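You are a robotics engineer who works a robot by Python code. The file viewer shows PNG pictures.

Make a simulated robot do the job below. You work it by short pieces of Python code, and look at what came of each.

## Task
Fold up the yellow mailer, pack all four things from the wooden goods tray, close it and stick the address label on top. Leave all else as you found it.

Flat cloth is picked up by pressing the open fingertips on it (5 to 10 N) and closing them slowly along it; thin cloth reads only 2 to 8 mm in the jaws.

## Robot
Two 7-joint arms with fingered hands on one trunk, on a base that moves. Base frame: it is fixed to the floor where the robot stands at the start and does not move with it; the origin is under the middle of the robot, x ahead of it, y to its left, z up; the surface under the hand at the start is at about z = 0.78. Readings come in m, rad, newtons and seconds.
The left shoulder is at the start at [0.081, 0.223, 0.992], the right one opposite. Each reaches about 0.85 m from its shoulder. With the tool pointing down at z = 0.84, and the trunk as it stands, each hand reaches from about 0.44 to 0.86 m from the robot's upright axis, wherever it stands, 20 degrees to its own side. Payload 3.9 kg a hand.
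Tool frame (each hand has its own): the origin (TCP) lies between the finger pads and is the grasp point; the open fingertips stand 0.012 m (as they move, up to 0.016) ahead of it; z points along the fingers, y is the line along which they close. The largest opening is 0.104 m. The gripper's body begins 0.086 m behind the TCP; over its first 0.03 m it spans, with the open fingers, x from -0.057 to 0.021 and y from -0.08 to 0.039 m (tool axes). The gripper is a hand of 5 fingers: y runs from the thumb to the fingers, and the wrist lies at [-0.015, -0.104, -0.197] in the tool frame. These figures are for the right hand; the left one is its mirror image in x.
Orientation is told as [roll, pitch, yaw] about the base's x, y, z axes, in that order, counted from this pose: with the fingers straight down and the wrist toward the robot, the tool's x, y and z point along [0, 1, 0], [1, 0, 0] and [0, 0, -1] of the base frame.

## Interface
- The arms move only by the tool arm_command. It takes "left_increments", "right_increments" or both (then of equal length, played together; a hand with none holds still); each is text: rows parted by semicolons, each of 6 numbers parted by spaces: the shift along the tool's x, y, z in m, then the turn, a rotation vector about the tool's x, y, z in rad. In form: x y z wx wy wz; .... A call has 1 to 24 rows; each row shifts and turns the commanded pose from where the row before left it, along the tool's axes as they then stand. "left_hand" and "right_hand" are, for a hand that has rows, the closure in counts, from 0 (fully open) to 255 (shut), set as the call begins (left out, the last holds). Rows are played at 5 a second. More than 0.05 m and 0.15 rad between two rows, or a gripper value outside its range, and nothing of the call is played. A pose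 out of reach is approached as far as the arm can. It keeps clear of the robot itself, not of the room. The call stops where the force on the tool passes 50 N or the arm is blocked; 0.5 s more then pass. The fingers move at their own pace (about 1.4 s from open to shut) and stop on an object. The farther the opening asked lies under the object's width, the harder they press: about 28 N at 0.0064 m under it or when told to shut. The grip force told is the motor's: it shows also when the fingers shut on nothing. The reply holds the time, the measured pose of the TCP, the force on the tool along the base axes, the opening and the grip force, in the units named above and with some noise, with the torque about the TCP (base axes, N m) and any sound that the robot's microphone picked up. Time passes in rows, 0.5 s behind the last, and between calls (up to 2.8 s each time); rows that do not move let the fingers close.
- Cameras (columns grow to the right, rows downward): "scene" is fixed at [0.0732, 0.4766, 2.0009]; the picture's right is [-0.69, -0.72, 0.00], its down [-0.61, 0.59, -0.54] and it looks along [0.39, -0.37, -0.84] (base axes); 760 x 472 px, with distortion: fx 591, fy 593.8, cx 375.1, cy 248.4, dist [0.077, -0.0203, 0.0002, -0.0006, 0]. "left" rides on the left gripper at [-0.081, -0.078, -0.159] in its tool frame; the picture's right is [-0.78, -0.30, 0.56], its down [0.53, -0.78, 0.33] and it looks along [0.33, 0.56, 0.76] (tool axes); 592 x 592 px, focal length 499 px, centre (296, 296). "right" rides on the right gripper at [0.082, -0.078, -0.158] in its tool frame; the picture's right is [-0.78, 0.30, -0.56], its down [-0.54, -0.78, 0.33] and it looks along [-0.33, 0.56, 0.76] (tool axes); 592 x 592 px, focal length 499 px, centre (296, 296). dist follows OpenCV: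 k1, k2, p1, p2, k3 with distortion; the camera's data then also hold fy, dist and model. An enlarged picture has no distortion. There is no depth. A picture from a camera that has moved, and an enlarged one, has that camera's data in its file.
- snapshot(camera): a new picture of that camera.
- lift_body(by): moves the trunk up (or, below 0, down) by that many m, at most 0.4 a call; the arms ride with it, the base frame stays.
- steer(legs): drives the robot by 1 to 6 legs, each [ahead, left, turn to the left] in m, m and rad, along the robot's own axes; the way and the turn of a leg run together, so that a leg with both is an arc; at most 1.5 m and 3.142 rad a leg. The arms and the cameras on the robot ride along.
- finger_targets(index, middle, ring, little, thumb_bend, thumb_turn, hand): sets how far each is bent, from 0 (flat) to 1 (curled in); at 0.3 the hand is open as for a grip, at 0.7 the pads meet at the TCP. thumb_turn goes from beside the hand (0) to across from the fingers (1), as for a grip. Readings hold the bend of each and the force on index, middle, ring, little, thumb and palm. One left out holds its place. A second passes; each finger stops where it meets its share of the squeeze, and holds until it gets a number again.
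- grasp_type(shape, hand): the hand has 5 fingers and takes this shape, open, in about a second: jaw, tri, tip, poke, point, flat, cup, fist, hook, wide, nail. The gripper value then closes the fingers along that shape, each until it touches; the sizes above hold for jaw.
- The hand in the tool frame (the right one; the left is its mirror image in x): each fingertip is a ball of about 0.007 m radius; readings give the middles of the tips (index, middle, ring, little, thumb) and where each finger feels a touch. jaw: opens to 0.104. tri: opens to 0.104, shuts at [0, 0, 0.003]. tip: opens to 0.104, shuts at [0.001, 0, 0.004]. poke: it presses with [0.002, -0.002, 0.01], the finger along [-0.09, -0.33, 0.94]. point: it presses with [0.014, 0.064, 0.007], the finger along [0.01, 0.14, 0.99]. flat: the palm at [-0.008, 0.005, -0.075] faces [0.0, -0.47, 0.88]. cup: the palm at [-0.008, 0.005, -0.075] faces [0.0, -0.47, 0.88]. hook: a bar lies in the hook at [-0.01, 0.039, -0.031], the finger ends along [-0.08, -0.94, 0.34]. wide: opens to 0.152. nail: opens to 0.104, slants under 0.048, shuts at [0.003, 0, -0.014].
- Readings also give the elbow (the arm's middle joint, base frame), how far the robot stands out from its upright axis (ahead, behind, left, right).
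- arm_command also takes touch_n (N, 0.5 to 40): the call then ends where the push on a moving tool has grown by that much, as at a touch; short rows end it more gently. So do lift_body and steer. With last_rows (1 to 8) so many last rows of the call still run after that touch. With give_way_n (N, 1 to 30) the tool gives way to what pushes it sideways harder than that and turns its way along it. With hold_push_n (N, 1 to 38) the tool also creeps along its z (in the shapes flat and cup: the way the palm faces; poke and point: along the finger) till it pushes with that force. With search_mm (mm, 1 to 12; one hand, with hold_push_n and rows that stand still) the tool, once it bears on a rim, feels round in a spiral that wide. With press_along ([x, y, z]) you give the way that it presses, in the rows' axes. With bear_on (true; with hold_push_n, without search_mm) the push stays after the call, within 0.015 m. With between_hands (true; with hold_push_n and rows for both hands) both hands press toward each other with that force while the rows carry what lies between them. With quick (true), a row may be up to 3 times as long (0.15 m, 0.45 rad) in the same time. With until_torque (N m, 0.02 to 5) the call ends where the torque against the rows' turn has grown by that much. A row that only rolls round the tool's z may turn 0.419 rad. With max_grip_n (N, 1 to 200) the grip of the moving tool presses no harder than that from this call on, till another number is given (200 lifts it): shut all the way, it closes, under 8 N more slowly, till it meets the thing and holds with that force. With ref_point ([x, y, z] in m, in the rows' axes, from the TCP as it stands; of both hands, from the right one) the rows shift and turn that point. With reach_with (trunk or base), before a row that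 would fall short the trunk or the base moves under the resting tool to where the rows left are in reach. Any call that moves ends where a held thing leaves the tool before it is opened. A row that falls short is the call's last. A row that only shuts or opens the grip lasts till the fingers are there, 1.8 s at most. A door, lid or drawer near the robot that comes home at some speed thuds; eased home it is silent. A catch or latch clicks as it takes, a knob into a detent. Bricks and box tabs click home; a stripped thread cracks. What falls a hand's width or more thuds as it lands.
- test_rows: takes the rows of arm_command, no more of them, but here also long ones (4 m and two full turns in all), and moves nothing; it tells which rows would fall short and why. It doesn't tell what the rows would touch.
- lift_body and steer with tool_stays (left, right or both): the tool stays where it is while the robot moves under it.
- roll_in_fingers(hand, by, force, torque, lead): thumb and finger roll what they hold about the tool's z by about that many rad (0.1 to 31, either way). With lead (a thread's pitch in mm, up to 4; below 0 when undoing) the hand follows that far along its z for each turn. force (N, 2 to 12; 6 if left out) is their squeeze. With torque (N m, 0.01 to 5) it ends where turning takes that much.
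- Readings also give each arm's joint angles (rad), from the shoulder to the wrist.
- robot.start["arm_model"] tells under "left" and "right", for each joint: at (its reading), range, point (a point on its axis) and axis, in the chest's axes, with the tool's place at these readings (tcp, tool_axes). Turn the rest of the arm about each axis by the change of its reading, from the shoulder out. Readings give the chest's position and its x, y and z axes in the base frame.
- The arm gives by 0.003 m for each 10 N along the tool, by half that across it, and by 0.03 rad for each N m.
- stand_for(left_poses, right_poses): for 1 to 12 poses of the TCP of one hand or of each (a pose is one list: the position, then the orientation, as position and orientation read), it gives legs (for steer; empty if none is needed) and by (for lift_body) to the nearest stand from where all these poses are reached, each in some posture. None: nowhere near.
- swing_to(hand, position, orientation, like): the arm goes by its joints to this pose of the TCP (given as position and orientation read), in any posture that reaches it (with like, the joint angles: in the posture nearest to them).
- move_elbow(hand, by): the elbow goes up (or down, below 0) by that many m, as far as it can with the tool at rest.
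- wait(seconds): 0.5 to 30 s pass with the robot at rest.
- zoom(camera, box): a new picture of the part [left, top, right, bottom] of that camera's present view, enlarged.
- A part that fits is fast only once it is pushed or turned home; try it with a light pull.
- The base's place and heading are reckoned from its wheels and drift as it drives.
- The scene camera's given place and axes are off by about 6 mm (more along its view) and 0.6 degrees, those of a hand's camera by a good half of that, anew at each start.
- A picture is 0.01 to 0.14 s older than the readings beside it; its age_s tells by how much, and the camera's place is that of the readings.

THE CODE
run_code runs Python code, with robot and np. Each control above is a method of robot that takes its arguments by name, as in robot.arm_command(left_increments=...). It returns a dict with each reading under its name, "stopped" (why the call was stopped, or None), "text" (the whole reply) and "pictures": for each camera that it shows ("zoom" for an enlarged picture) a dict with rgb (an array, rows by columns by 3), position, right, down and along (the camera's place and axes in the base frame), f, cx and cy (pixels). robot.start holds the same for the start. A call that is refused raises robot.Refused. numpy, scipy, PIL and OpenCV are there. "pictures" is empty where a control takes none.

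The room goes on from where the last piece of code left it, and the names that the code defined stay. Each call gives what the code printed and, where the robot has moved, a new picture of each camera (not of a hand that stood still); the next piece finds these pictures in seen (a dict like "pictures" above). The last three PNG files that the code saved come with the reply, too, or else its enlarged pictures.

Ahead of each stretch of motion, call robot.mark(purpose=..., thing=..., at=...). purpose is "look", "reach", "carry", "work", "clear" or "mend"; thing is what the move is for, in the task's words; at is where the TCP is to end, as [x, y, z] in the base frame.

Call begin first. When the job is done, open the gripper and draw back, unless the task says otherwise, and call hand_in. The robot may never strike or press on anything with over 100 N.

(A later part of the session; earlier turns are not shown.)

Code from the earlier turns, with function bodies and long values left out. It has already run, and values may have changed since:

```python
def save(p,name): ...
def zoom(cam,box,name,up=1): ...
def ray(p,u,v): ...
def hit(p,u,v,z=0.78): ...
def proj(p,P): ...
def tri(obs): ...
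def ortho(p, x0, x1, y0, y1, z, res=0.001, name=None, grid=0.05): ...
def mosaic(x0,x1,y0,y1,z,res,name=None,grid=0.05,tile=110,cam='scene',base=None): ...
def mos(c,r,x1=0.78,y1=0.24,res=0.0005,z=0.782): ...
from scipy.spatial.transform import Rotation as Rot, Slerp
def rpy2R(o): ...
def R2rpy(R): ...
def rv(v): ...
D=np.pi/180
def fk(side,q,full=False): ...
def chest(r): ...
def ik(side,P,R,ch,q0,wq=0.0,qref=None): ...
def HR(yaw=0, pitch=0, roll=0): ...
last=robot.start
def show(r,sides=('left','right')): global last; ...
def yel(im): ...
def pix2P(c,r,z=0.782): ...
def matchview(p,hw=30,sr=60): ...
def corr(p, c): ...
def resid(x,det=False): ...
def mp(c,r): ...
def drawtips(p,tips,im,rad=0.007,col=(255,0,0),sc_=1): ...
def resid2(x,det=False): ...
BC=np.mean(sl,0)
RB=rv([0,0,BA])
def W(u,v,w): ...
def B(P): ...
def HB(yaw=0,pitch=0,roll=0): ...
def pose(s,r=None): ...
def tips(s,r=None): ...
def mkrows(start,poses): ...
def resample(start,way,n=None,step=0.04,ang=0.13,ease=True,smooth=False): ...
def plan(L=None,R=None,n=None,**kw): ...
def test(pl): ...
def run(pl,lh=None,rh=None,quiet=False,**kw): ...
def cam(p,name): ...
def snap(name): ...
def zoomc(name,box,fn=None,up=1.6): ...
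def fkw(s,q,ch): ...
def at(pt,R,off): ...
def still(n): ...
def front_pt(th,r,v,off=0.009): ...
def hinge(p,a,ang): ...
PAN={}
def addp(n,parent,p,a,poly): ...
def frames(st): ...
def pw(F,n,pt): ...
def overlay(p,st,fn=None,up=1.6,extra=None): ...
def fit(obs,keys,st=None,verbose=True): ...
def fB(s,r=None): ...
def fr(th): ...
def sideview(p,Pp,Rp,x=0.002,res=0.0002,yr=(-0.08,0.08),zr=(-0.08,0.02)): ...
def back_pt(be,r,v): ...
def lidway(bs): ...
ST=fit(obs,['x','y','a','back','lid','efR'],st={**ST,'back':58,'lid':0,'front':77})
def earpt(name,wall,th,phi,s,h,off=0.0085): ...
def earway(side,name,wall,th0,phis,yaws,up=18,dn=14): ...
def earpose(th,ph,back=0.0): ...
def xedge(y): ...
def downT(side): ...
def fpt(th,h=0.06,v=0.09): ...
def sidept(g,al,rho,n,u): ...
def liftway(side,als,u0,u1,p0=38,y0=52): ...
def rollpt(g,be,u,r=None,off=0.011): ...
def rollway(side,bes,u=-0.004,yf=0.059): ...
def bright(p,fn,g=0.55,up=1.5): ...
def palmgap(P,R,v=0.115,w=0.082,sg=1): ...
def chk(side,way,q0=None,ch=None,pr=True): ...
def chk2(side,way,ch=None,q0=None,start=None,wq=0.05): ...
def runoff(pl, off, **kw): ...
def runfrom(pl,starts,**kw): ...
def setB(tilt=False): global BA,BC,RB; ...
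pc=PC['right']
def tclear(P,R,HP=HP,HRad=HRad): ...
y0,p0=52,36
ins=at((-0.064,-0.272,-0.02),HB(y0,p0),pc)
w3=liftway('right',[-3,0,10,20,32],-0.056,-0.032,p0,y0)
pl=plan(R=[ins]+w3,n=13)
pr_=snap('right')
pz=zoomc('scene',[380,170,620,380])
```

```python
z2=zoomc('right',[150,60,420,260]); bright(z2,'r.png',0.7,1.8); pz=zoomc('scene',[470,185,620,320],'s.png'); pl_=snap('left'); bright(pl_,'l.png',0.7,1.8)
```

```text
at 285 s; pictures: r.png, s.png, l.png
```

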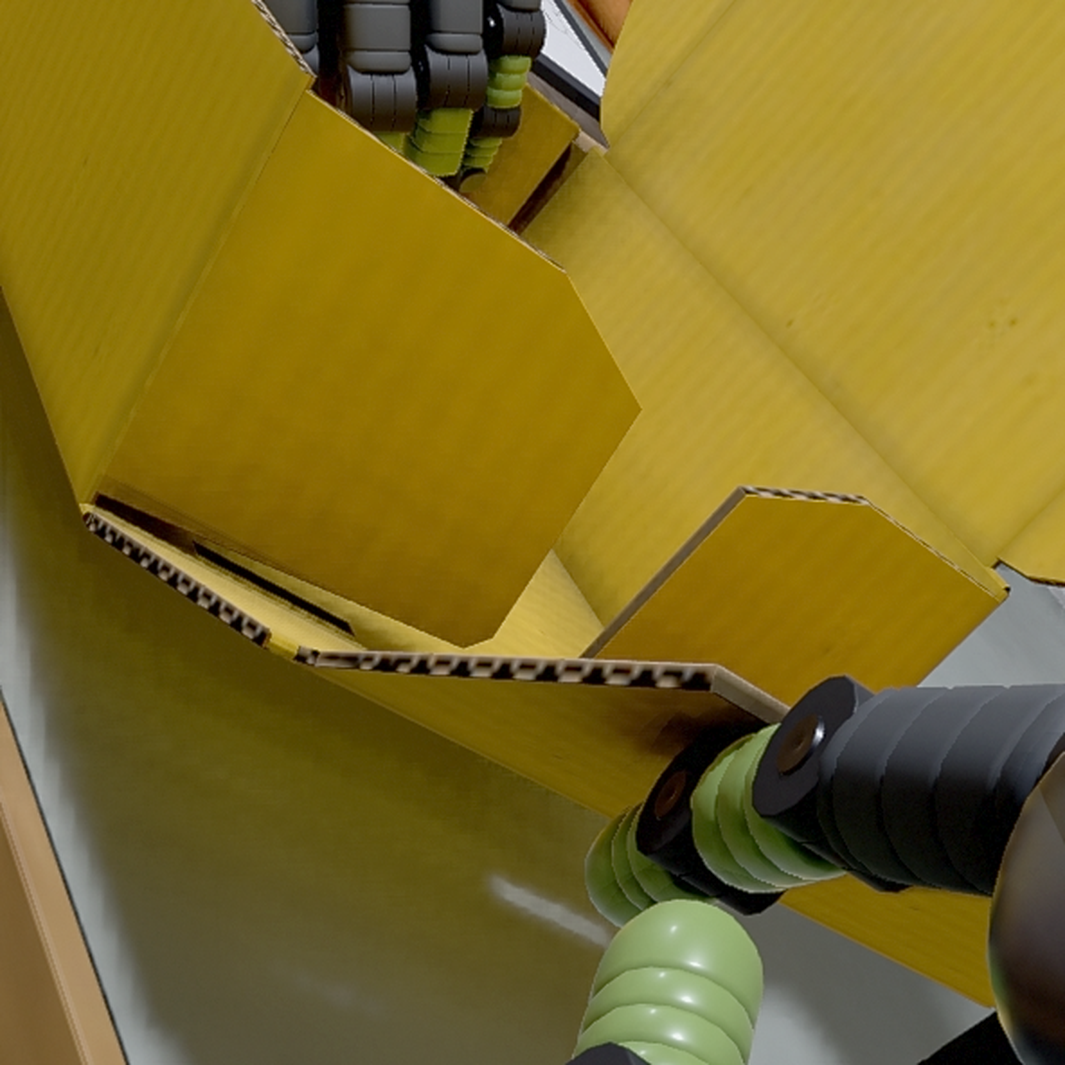

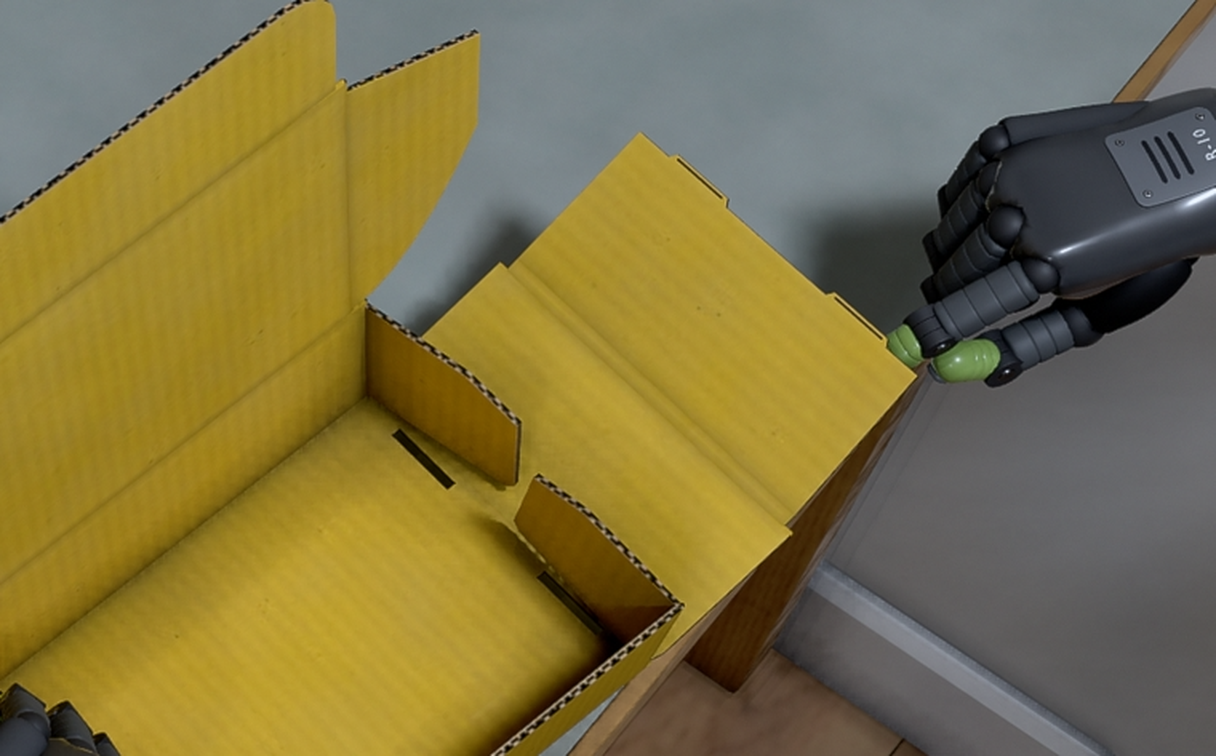

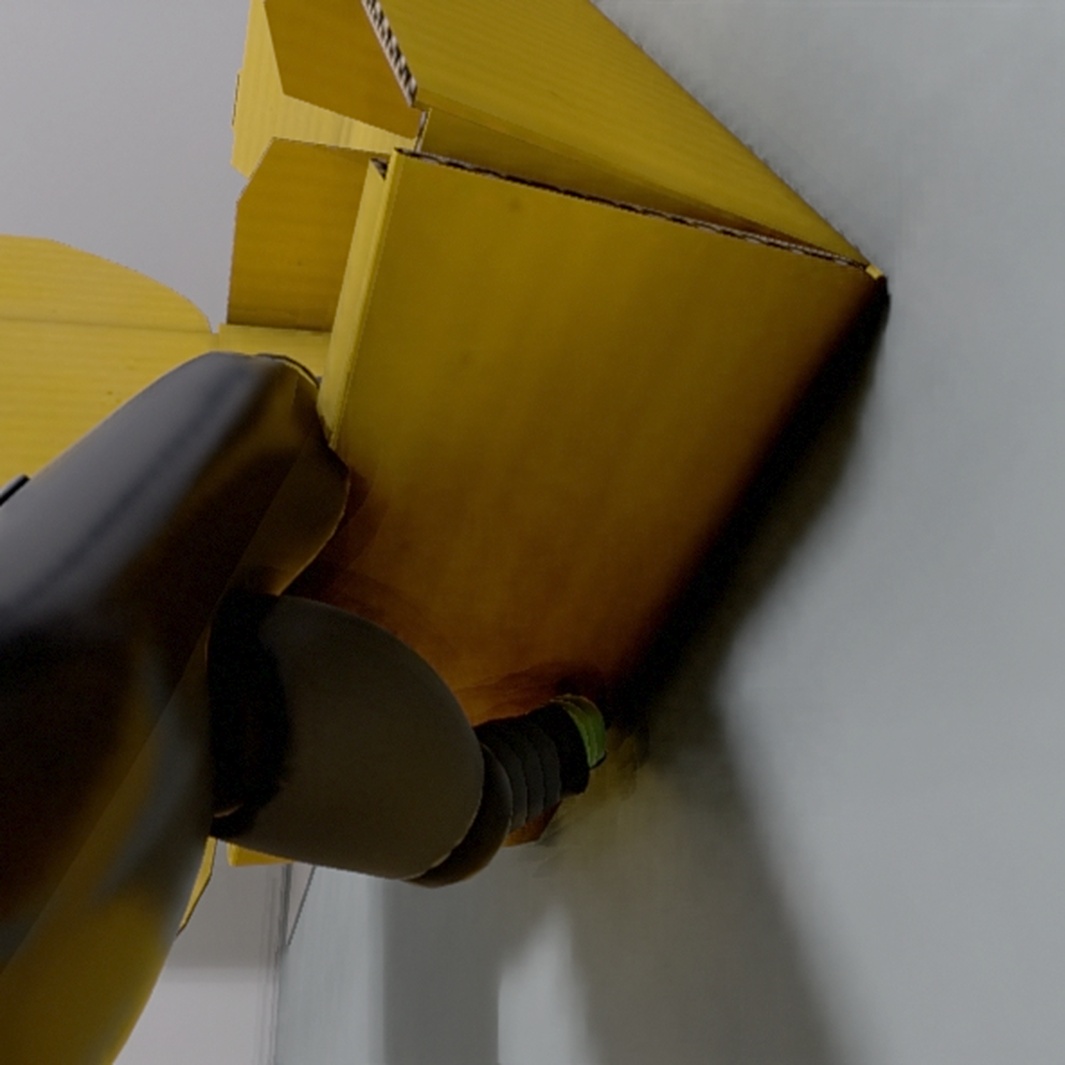

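```python
U=1.8; Z=1.6
obs=[(pl_,'sideL',(-0.0803,0.195,0.0),(400/U,153/U)),(pl_,'sideL',(-0.0803,0.1215,0.0),(875/U,279/U)),(pl_,'front',(-0.152,0.118,0.0),(416/U,96/U)),(pl_,'back',(0.153,-0.118),(221/U,326/U)),
     (z2,'innerR',(-0.0733,-0.2723,0.0),(712/U,690/U)),(z2,'sideR',(-0.0803,-0.195,0.0),(268/U,646/U)),(z2,'sideR',(-0.0803,-0.121,0.0),(86/U,522/U)),(z2,'front',(-0.152,-0.118,0.0),(312/U,78/U)),(z2,'stripR',(-0.0765,-0.2013,0.0),(312/U,666/U)),
     (z2,'efR',(-0.1345,-0.1926,0),(641/U,408/U)),(z2,'ebR',(0.1345,-0.1926,0),(745/U,494/U)),(z2,'back',(0.153,0.118),(600/U,150/U)),(z2,'back',(0.153,-0.118),(1005/U,585/U)),
     (pz,'innerR',(0.0733,-0.2723),(640/Z,132/Z)),(pz,'innerR',(-0.0733,-0.2723),(917/Z,374/Z)),(pz,'sideR',(0.0803,-0.195),(500/Z,263/Z)),(pz,'sideR',(-0.0803,-0.195),(792/Z,533/Z)),(pz,'floor',(0.058,-0.117),(400/Z,429/Z))]
st=fit(obs,['x','y','a','front','back','tv','tu','z','efR','ebR','sideR','stripR','innerR'],{**ST,'sideR':15,'stripR':10,'innerR':10})
overlay(z2,st,'r.png',up=1.8)
```

```text
{'x': 0.3389, 'y': -0.1114, 'a': -7.8375, 'front': 85.9598, 'back': 85.2097, 'tv': 0.0883, 'tu': -8.3569, 'z': 0.7965, 'efR': 90.3803, 'ebR': 82.2072, 'sideR': 17.8806, 'stripR': 4.8057, 'innerR': 12.0534} res mm [-1.   0.9  0.1 -0.5  1.2  0.7  0.2  0.1  0.5  0.1  0.3  0.2 -0.5 -0.8 -0.8 -0.8  0.6  0.5 -0.8  0.6 -0.1  0.  -0.6 -1.2  1.4  0.9  0.1 -0.3  0.1  0.3  0.3 -0.  -0.3
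 -0.3 -0.   0.4]
at 285 s; pictures: r.png
```

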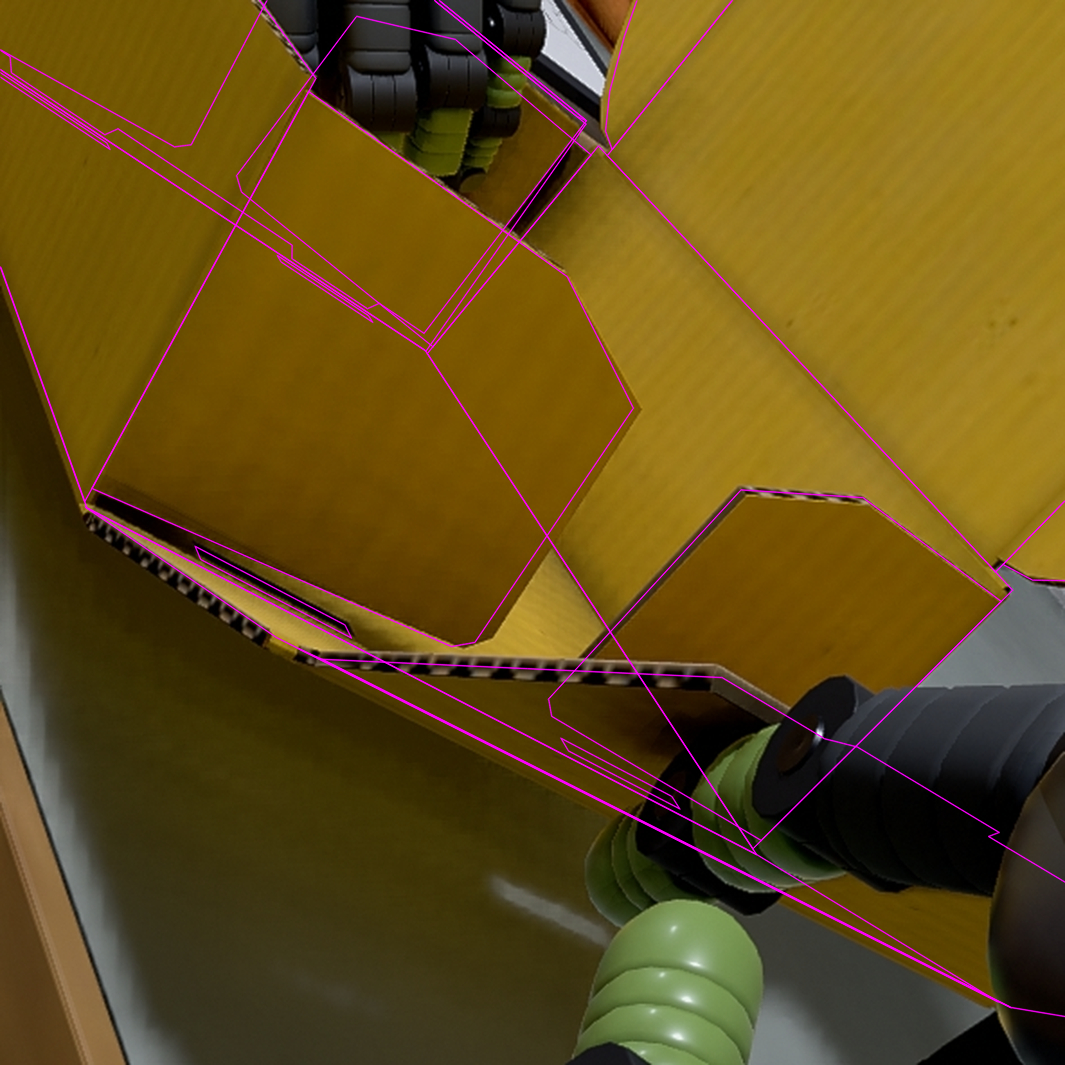

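```python
ST.update(st); setB(True)
edge=W(0,0.1215,0); ax=RB[:,0].copy(); BC0,RB0=BC.copy(),RB.copy()
def tiltframe(dg):
    global BC,RB
    Q=rv(ax*dg*D); BC=edge+Q@(BC0-edge); RB=Q@RB0
PL,RL=pose('left'); wr=[]; wl=[]
for al in (36,45,60,75,88):
    dg=np.interp(al,[28,75],[0,8.3]); tiltframe(dg); wr+=liftway('right',[al],-0.056,-0.032,p0,y0)
    Q=rv(ax*np.interp(al,[28,75],[0,5.0])*D); wl.append((edge+Q@(PL-edge),Q@RL))
print(BC,np.degrees(Rot.from_matrix(RB).as_euler('xyz')))
n=14
pr=resample(pose('right'),wr,n=n)
# left follows the same progress
prog=np.array([np.linalg.norm(p[0]-pose('right')[0]) for p in pr]); pw_=np.array([0]+[np.linalg.norm(w[0]-pose('right')[0]) for w in wr])
dgl=np.interp(prog,pw_,[0]+[np.interp(al,[28,75],[0,5.0]) for al in (36,45,60,75,88)])
pl={'right':pr,'left':[(edge+rv(ax*d*D)@(PL-edge),rv(ax*d*D)@RL) for d in dgl]}
test(pl)
r=run(pl)
print(fB('left'),fB('right'),last['right_touch'],last['left_finger forces'])
pr_=snap('right'); bright(pr_,'r.png',0.8,1.8); pz=zoomc('scene',[380,170,620,380],'s.png'); pl_=snap('left')
```

```text
[ 0.3387 -0.1127  0.7789] [-0.0569  0.088  -7.8439]
every row is in reach
left fingertips at the last pose, as now bent (base frame): [[0.374, -0.009, 0.789], [0.388, -0.01, 0.799], [0.399, -0.012, 0.811], [0.405, -0.012, 0.829], [0.383, 0.01, 0.791]]
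right fingertips at the last pose, as now bent (base frame): [[0.289, -0.24, 0.92], [0.301, -0.32, 0.965], [0.316, -0.327, 0.971], [0.328, -0.329, 0.975], [0.281, -0.275, 0.941]]
  >> left joints allow a turn about the tool's z of : [3.665, -2.094]
  >> right joints allow a turn about the tool's z of : [2.967, -2.793]
right t=289.3 P [ 0.294  -0.3047  0.9103] rpy [ 0.2 -8.5 81.8] F [0.3, -1.0, -0.1] w 0.0 ff [0.9, 0.0, 0.0, 0.0, 0.0, 0.1]
left t=289.3 P [0.3782 0.0017 0.7983] rpy [  33.3   -8.5 -105.6] F [-1.0, 1.6, 10.3] w 0.0073 ff [6.9, 3.3, 0.7, 1.5, 13.3, 12.7]
   right B [-0.0182 -0.1965  0.1312] err mm [-0.1 -0.2 -0.7] deg 0.2 q [ 1.52  1.3  -1.24  2.02  2.04 -1.05 -0.66] elbow [0.0791, -0.6507, 1.0459]
   left B [0.0235 0.1187 0.0195] err mm [-1.  -0.6  0.2] deg 0.4 q [ 0.97  0.58 -0.76  1.58  1.61 -1.16 -1.54] elbow [0.0557, 0.2791, 0.8785]
[-1.2  1.4 10.3] [ 0.4 -0.9 -0.1] [[0.01, 0.0689, 0.005], None, None, None, None] [6.9, 3.3, 0.7, 1.5, 13.3, 12.7]
at 289 s; pictures: scene, right, left, r.png, s.png
```

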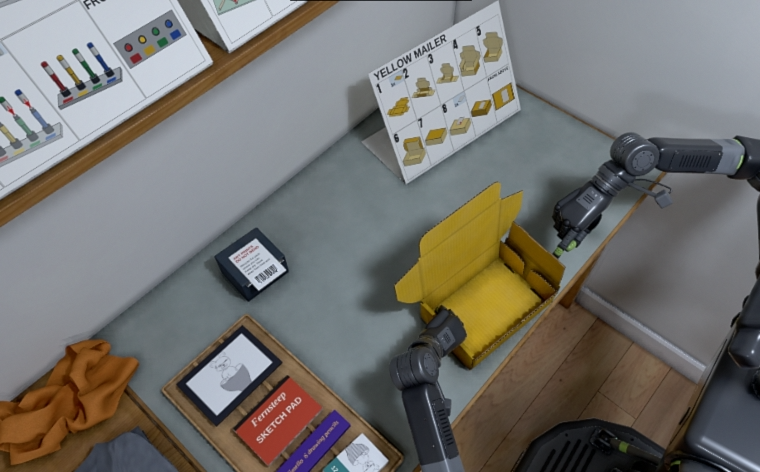

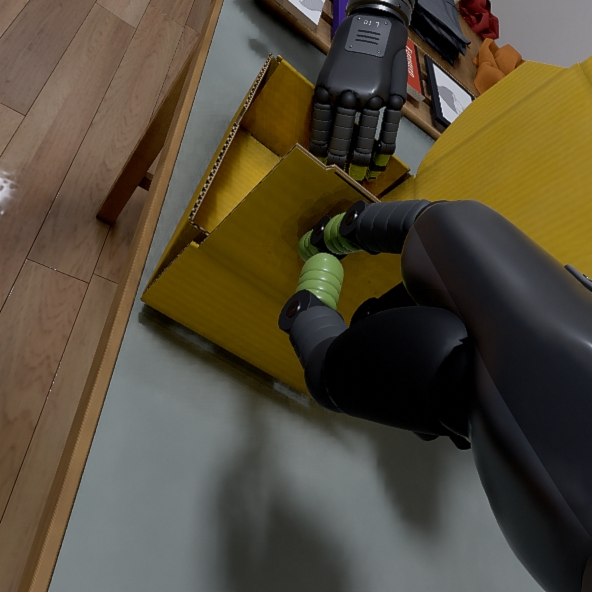

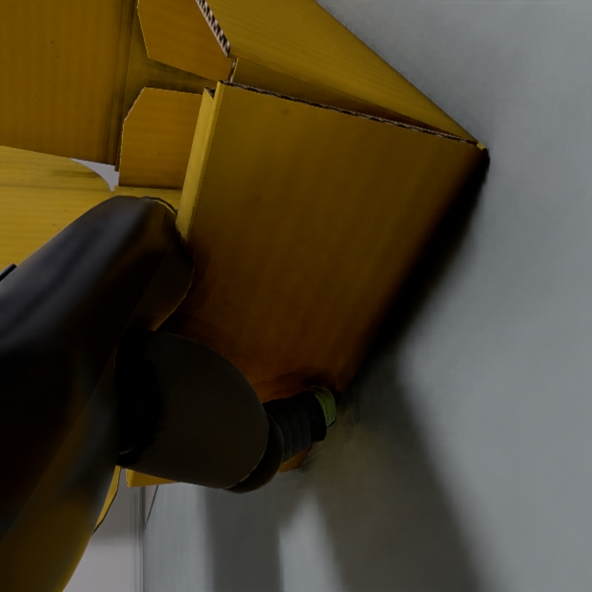

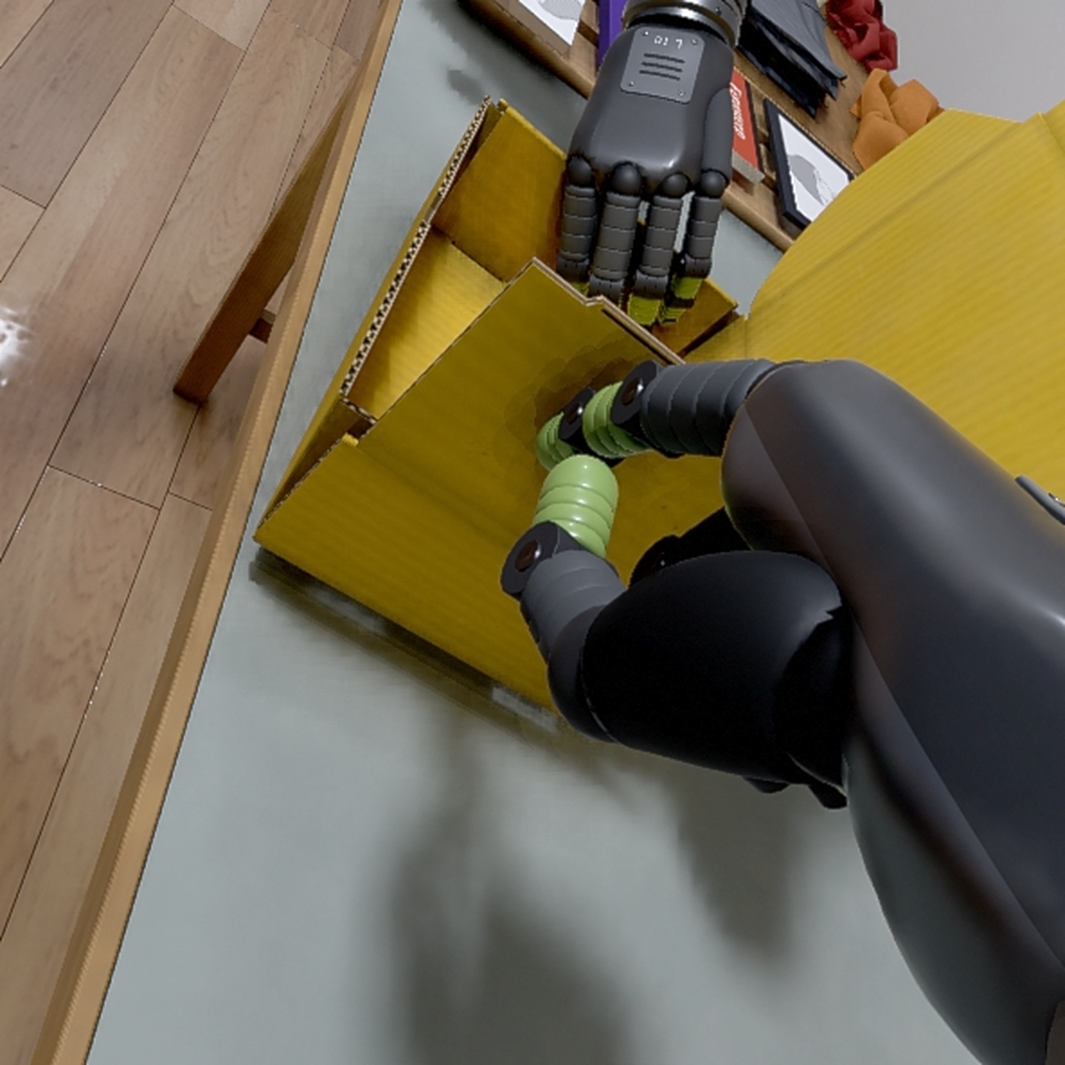

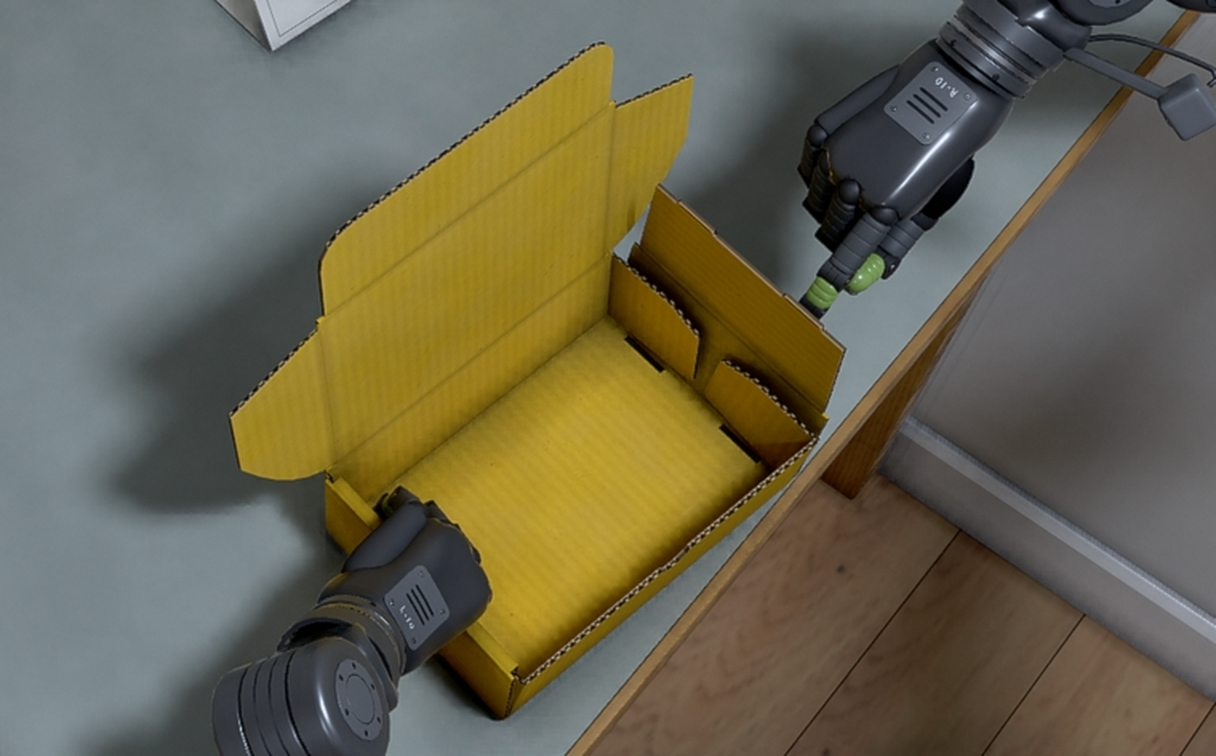

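```python
U=1.8; Z=1.6
obs=[(pl_,'sideL',(-0.0803,0.195,0.0),(219,82)),(pl_,'sideL',(-0.0803,0.1215,0.0),(482,149)),(pl_,'front',(-0.152,0.118,0.0),(230,50)),(pl_,'back',(0.153,-0.118),(115,187)),
     (pr_,'innerR',(-0.0733,-0.2723,0.0),(535/U,262/U)),(pr_,'sideR',(-0.0803,-0.195,0.0),(342/U,439/U)),(pr_,'sideR',(-0.0803,-0.1215,0.0),(254/U,538/U)),(pr_,'front',(-0.152,-0.118,0.0),(340/U,395/U)),(pr_,'front',(-0.152,0.118,0.0),(486/U,97/U)),
     (pr_,'back',(0.153,0.118),(745/U,316/U)),
     (pz,'innerR',(0.0733,-0.2723),(658/Z,186/Z)),(pz,'innerR',(-0.0733,-0.2723),(843/Z,350/Z)),(pz,'sideR',(0.0803,-0.195),(634/Z,244/Z)),(pz,'sideR',(-0.0803,-0.195),(828/Z,420/Z)),(pz,'efR',(-0.1345,-0.1926),(721/Z,363/Z)),(pz,'ebR',(0.1345,-0.1926),(698/Z,346/Z))]
st=fit(obs,['x','y','a','front','back','tv','tu','z','efR','ebR','sideR','innerR'],{**ST,'sideR':80,'stripR':7,'innerR':10,'tu':0,'z':0.779})
overlay(pr_,st,'r.png',up=1.8)
F=frames(st); print(pw(F,'floor',PAN['floor']['poly']))
```

```text
{'x': 0.3411, 'y': -0.1145, 'a': -6.394, 'front': 85.8829, 'back': 86.0056, 'tv': 0.1079, 'tu': -3.9488, 'z': 0.7869, 'efR': 89.5156, 'ebR': 90.8467, 'sideR': 81.0419, 'innerR': 2.9907} res mm [-0.6  0.6  0.5 -0.4  1.1  0.3  0.3 -1.  -0.2  0.   0.5 -0.2 -0.9 -0.5 -0.9  0.6  0.8 -0.2 -0.3 -0.9 -0.6 -0.5  0.3  0.3  0.4 -0.1 -0.3 -0.5 -0.  -0.1 -0.9 -1.2]
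[[ 0.2483 -0.2245  0.7968]
 [ 0.2749  0.0134  0.7803]
 [ 0.434  -0.0044  0.78  ]
 [ 0.4073 -0.2423  0.7965]]
at 289 s; pictures: r.png
```

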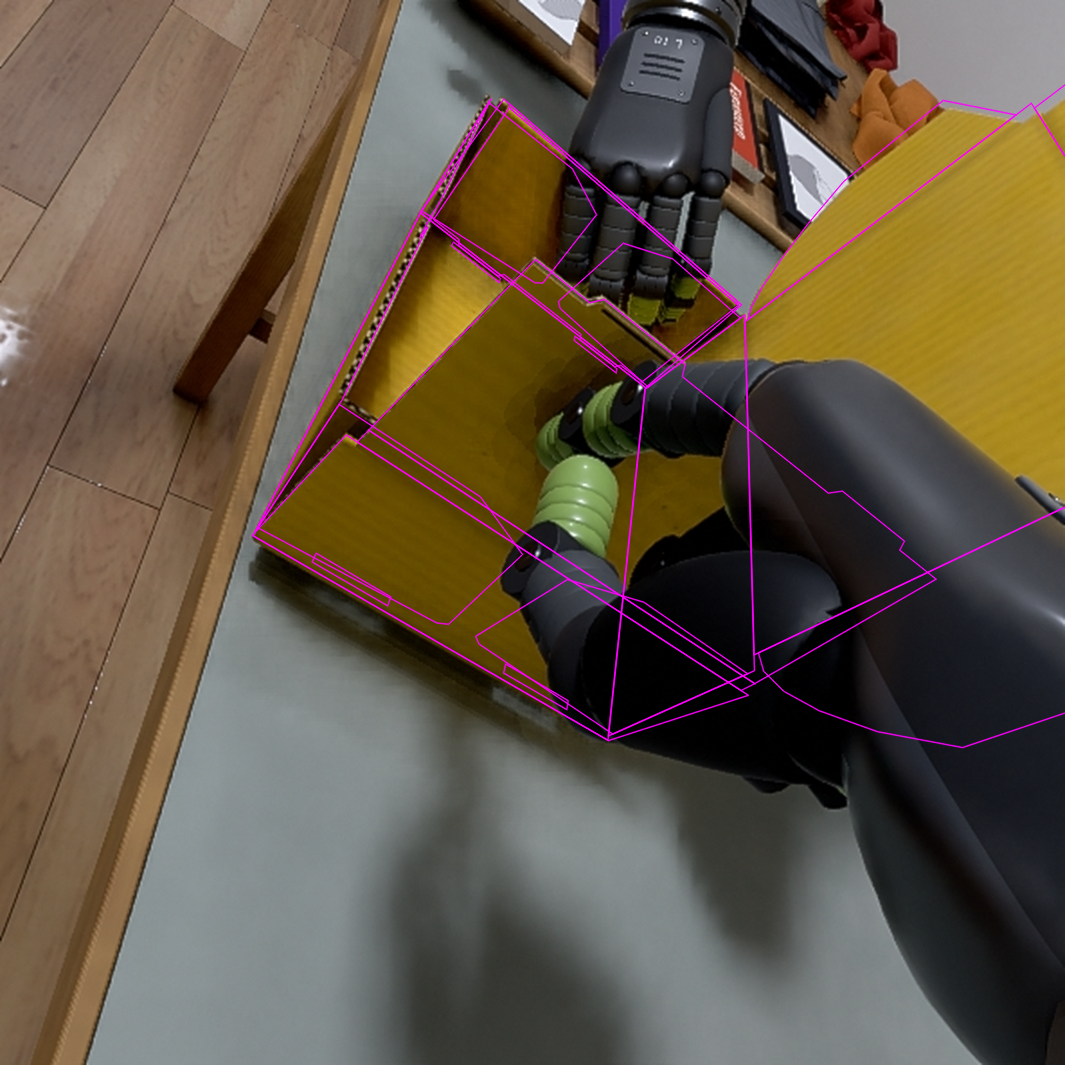

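```python
ST.update(st); setB(True)
edge=W(0,0.1215,0); ax=RB[:,0].copy(); BC0,RB0=BC.copy(),RB.copy()
robot.mark(purpose='work',thing='right inner wall of the yellow mailer: roll it over the ears',at=[float(x) for x in W(0.018,-0.123,0.09)])
show(robot.grasp_type(shape='jaw',hand='right'),sides=['right'])
print(B(tips('right')))
IDX=np.array([0.006,0.059,0.003])
PL,RL=pose('left'); wr=[]; bes=[0,15,30,45,60,75,90]
for be in bes:
    tiltframe(np.interp(be,[5,55],[0,3.95]))
    R=HB(90,np.interp(be,[0,30,110],[11,11,2]),np.interp(be,[0,30],[-3,-12]))
    wr.append(at(rollpt(-1,be,np.interp(be,[0,35],[-0.014,0.013])),R,IDX))
n=14; pr=resample(pose('right'),wr,n=n,smooth=True)
dgl=np.interp(np.arange(1,n+1),[1,9],[0,3.0])
pl={'right':pr,'left':[(edge+rv(ax*d*D)@(PL-edge),rv(ax*d*D)@RL) for d in dgl]}
test(pl); print(B(pr[-1][0]))
```

```text
right t=290.2 P [ 0.2938 -0.3048  0.9102] rpy [ 0.3 -8.5 81.9] F [0.1, -0.5, -0.5] w 0.0967 ff [0.1, 0.7, 0.0, 0.0, 0.1, 0.1]
[[-0.0327 -0.1445  0.1196]
 [-0.0129 -0.1488  0.1166]
 [ 0.0025 -0.1537  0.117 ]
 [ 0.0181 -0.1608  0.1344]
 [-0.0287 -0.2534  0.0943]]
every row is in reach
left fingertips at the last pose, as now bent (base frame): [[0.374, -0.009, 0.789], [0.387, -0.011, 0.797], [0.4, -0.013, 0.811], [0.405, -0.013, 0.828], [0.382, 0.009, 0.791]]
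right fingertips at the last pose, as now bent (base frame): [[0.345, -0.18, 0.865], [0.364, -0.185, 0.867], [0.378, -0.191, 0.874], [0.39, -0.196, 0.893], [0.34, -0.291, 0.858]]
[ 0.0182 -0.1231  0.0868]
at 290 s; pictures: scene, right
```

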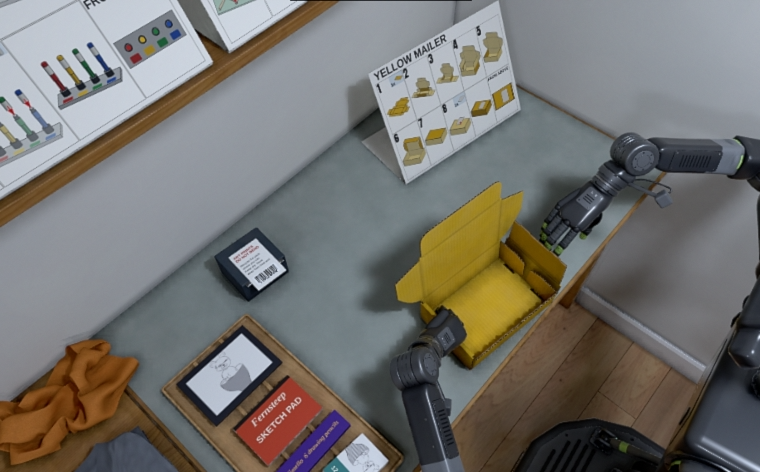

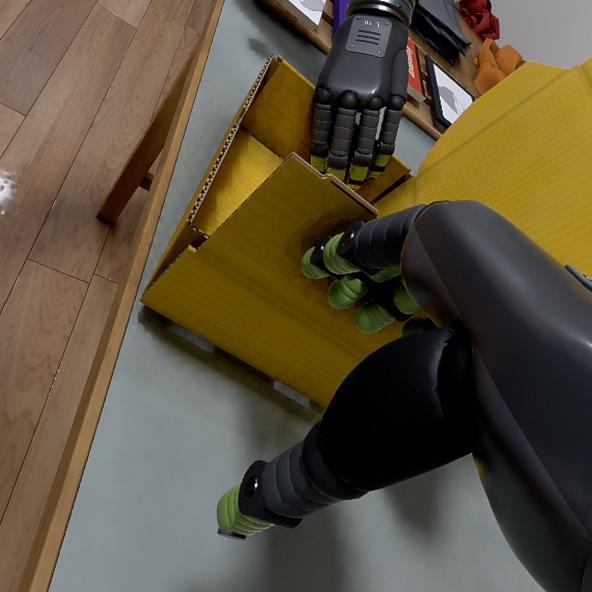

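```python
r=run(pl,touch_n=10)
print(fB('left'),fB('right'),last['right_touch'],last['left_finger forces']); print(B(tips('right')))
pr_=snap('right'); bright(pr_,'r.png',0.8,1.8); pz=zoomc('scene',[380,170,620,380],'s.png'); pl_=snap('left')
```

```text
>> left joints allow a turn about the tool's z of : [3.491, -2.094]
  >> right joints allow a turn about the tool's z of : [2.793, -2.967]
right t=295.8 P [ 0.3465 -0.2378  0.8663] rpy [-12.3  -4.5  83.8] F [0.6, -0.3, 2.1] w 0.1037 ff [1.2, 0.7, 0.0, 0.1, 0.0, 0.0]
left t=295.8 P [0.3785 0.0015 0.7992] rpy [  32.9   -5.6 -104.9] F [-0.6, -1.5, 9.5] w 0.0071 ff [7.3, 2.4, 1.2, 0.6, 13.8, 13.0]
   right B [ 0.0189 -0.1216  0.0878] err mm [0.9 1.5 1. ] deg 0.5 q [ 1.54  1.06 -1.38  2.    1.62 -0.9  -0.49] elbow [0.1428, -0.6064, 1.036]
   left B [0.0242 0.1198 0.0207] err mm [0.4 0.9 1. ] deg 0.6 q [ 0.99  0.58 -0.78  1.6   1.56 -1.16 -1.5 ] elbow [0.0622, 0.2793, 0.8845]
[-0.4 -1.6  9.5] [ 0.6 -0.2  2.1] [[0.0072, 0.0581, 0.0086], [-0.0072, 0.0625, 0.0123], None, None, None] [7.3, 2.4, 1.2, 0.6, 13.8, 13.0]
[[ 0.0139 -0.0625  0.0876]
 [ 0.0314 -0.0626  0.0912]
 [ 0.045  -0.0631  0.0973]
 [ 0.0565 -0.0677  0.1187]
 [ 0.02   -0.1801  0.0812]]
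at 296 s; pictures: scene, right, r.png, s.png
```

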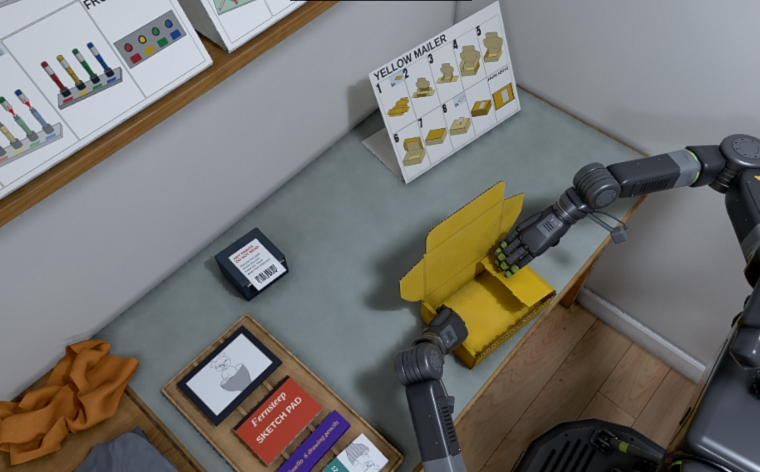

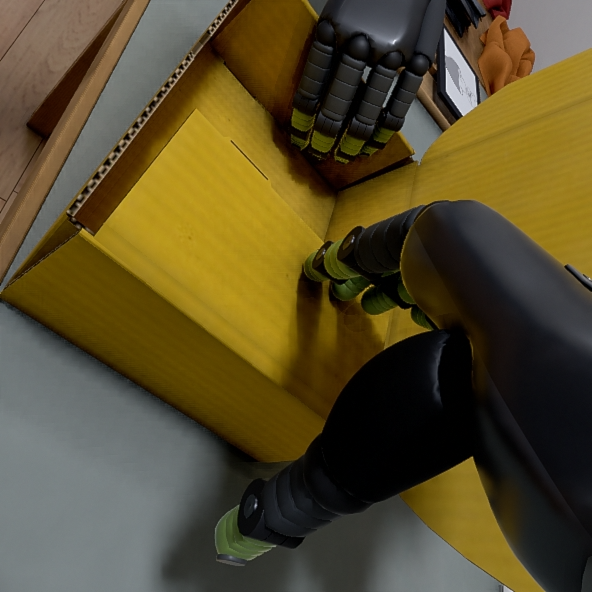

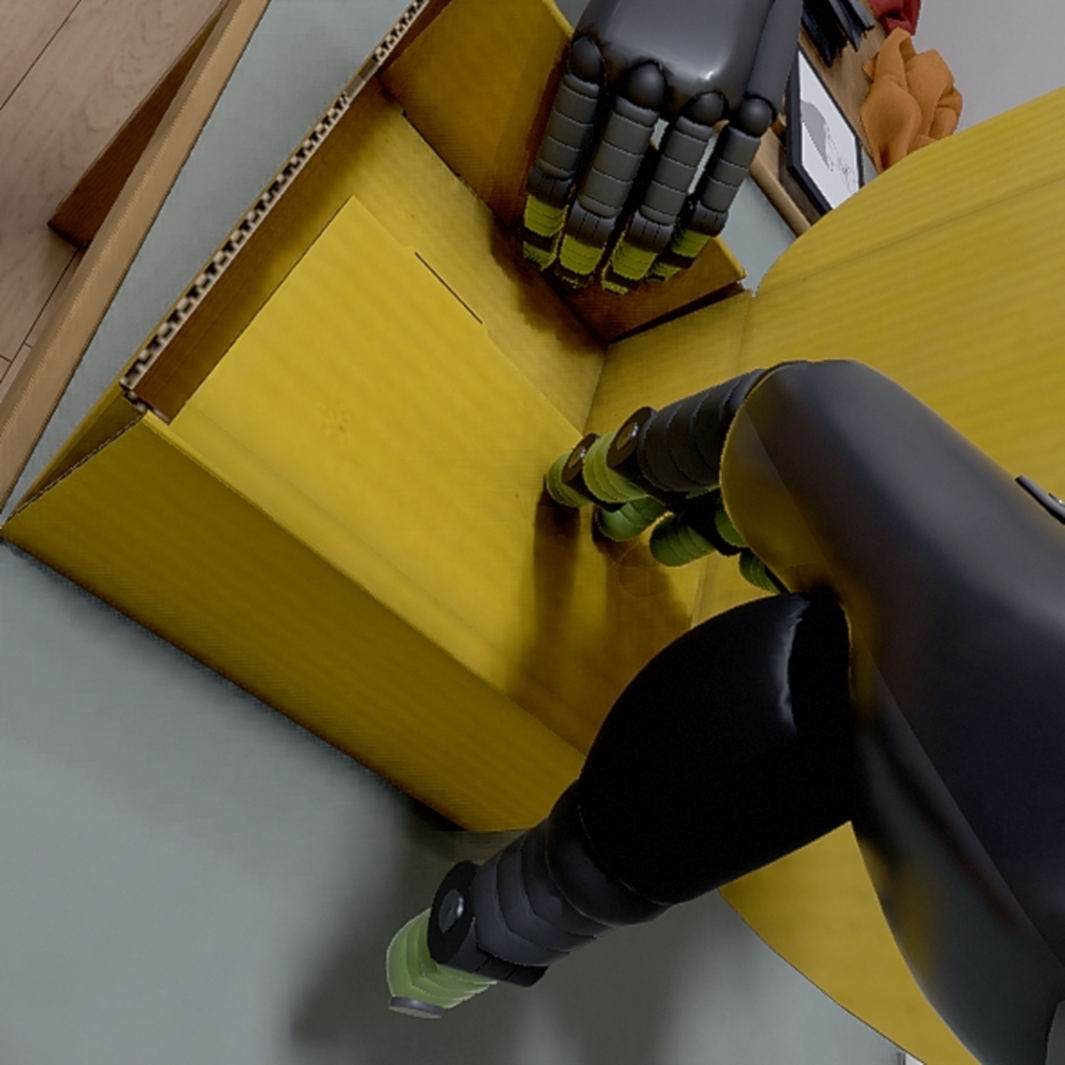

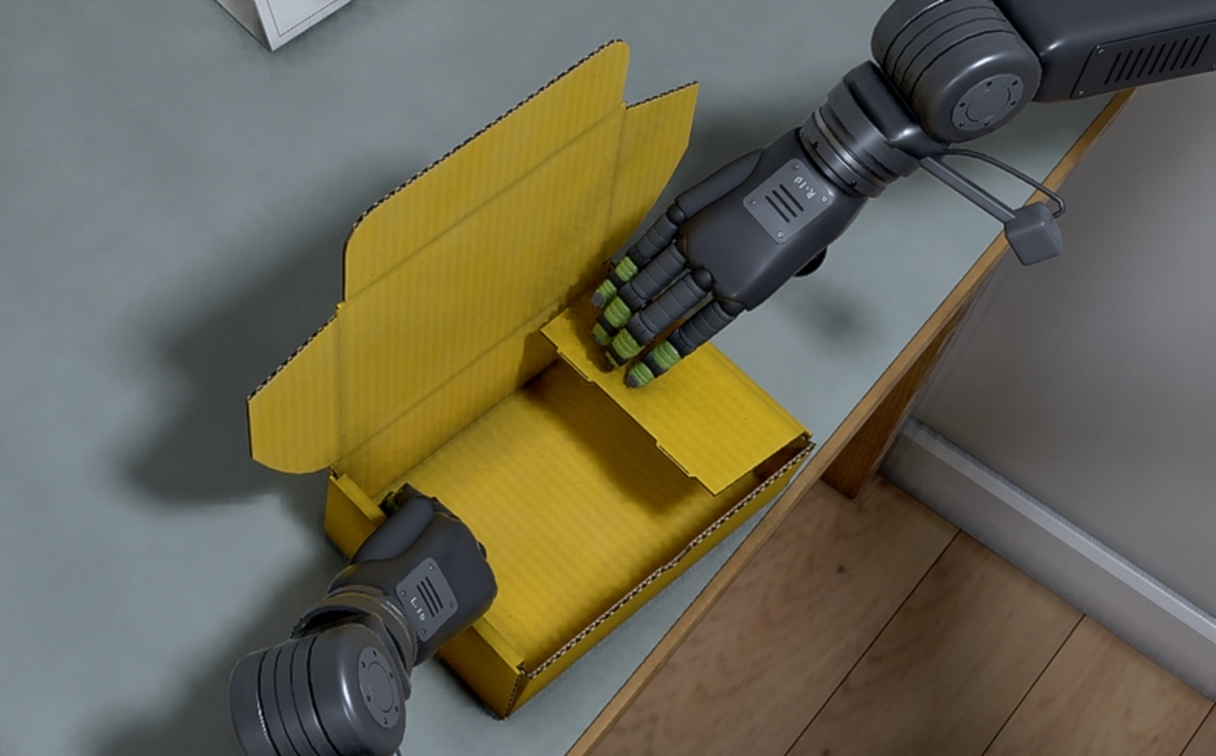

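```python
obs=[(pr_,'innerR',(-0.0733,-0.2723,0.0),(354/U,196/U)),(pr_,'sideR',(-0.0803,-0.195,0.0),(145/U,415/U)),(pr_,'sideR',(-0.0803,-0.1215,0.0),(2/U,533/U)),(pr_,'front',(-0.152,-0.118,0.0),(120/U,382/U)),(pr_,'sideR',(0.0803,-0.1215,0.0),(463/U,828/U)),
     (pr_,'back',(0.153,0.118),(750/U,292/U)),
     (pz,'innerR',(0.0733,-0.2723,0),(540/Z,331/Z)),(pz,'innerR',(-0.0733,-0.2723,0),(715/Z,494/Z)),(pz,'sideR',(-0.0803,-0.195,0),(811/Z,433/Z)),(pz,'sideL',(-0.0803,0.1215,0),(503/Z,718/Z))]
st=fit(obs,['x','y','a','front','back','sideR','innerR'],{**ST,'sideR':90,'stripR':25,'innerR':60,'tu':0,'tv':0,'z':0.779})
ST.update(st); setB(); print(B(pose('right')[0]),B(tips('right')))
```

```text
{'x': 0.3435, 'y': -0.1162, 'a': -5.9737, 'front': 86.2445, 'back': 85.309, 'sideR': 92.0984, 'innerR': 66.1332} res mm [-1.3  0.2  1.3 -2.  -1.3 -1.2 -0.4  0.6  3.2  1.1  2.  -1.2  0.8 -1.3  0.3 -0.2 -0.3  0.2  0.6 -0.2]
[ 0.0157 -0.1206  0.0873] [[ 0.011  -0.0615  0.0871]
 [ 0.0286 -0.0617  0.0907]
 [ 0.0422 -0.0623  0.0968]
 [ 0.0537 -0.067   0.1182]
 [ 0.0162 -0.1791  0.0808]]
at 296 s; pictures: none, as the robot has not moved
```

```python
robot.mark(purpose='work',thing='right inner wall of the yellow mailer: fold it down against the ears',at=[float(x) for x in W(0.022,-0.1185,0.024)])
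pl=plan(R=[(W(0.0165,-0.108,0.071),HB(90,3,-13)),(W(0.018,-0.100,0.056),HB(90,3,-14))],n=6)
r=run(pl,rh=140,max_grip_n=9,touch_n=12)
print(fB('left'),fB('right'),last['right_touch']); print(B(tips('right')))
if not r.get('stopped') and np.abs(fB('right')).max()<8:
    pl=plan(R=[(W(0.019,-0.105,0.040),HB(90,4,-16)),(W(0.02,-0.111,0.026),HB(91,5,-18))],n=6)
    r=run(pl,rh=196,touch_n=12)
    print(fB('left'),fB('right'),last['right_touch']); print(B(tips('right')))
pr_=snap('right'); bright(pr_,'r.png',0.8,1.8)
```

```text
>> right joints allow a turn about the tool's z of : [2.793, -2.967]
right t=298.1 P [ 0.3499 -0.2182  0.8336] rpy [-13.4  -3.   84. ] F [-0.3, 0.0, 0.1] w 0.0476 ff [1.6, 0.0, 0.0, 0.1, 0.0, 0.1]
   right B [ 0.017  -0.1008  0.0546] err mm [-1.1 -0.7 -1.4] deg 0.6 q [ 1.49  0.99 -1.42  1.98  1.49 -0.86 -0.43] elbow [0.1586, -0.5935, 1.0238]
[ 0.6 -1.9  9.9] [-0.3 -0.   0.1] [[0.0071, 0.0265, 0.0082], None, None, None, None]
[[ 0.0128 -0.0699  0.0503]
 [ 0.0285 -0.07    0.0546]
 [ 0.0443 -0.0696  0.0628]
 [ 0.0556 -0.0687  0.0769]
 [ 0.0176 -0.1311  0.0503]]
  >> right joints allow a turn about the tool's z of : [1.92, -3.142]
right t=300.0 P [ 0.3502 -0.2289  0.8072] rpy [-18.4  -4.6  85. ] F [-1.9, -1.0, 5.2] w 0.0272 ff [4.1, 0.5, 0.6, 0.1, 4.8, 0.0]
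   right B [ 0.0184 -0.1114  0.0282] err mm [-1.6 -0.2  2.2] deg 0.5 q [ 1.41  1.05 -1.44  2.02  1.38 -0.73 -0.47] elbow [0.141, -0.6045, 1.0095]
[ 0.3 -1.7  9.3] [-1.8 -1.2  5.2] [[0.006, 0.0142, 0.0038], [-0.0114, 0.0134, 0.0049], [-0.0267, 0.0113, 0.0004], None, [0.0008, -0.0099, 0.0017]]
[[ 0.0148 -0.0913  0.0264]
 [ 0.0299 -0.0918  0.0303]
 [ 0.0433 -0.0952  0.0379]
 [ 0.0557 -0.0944  0.0548]
 [ 0.0182 -0.1271  0.0261]]
at 300 s; pictures: scene, right, r.png
```

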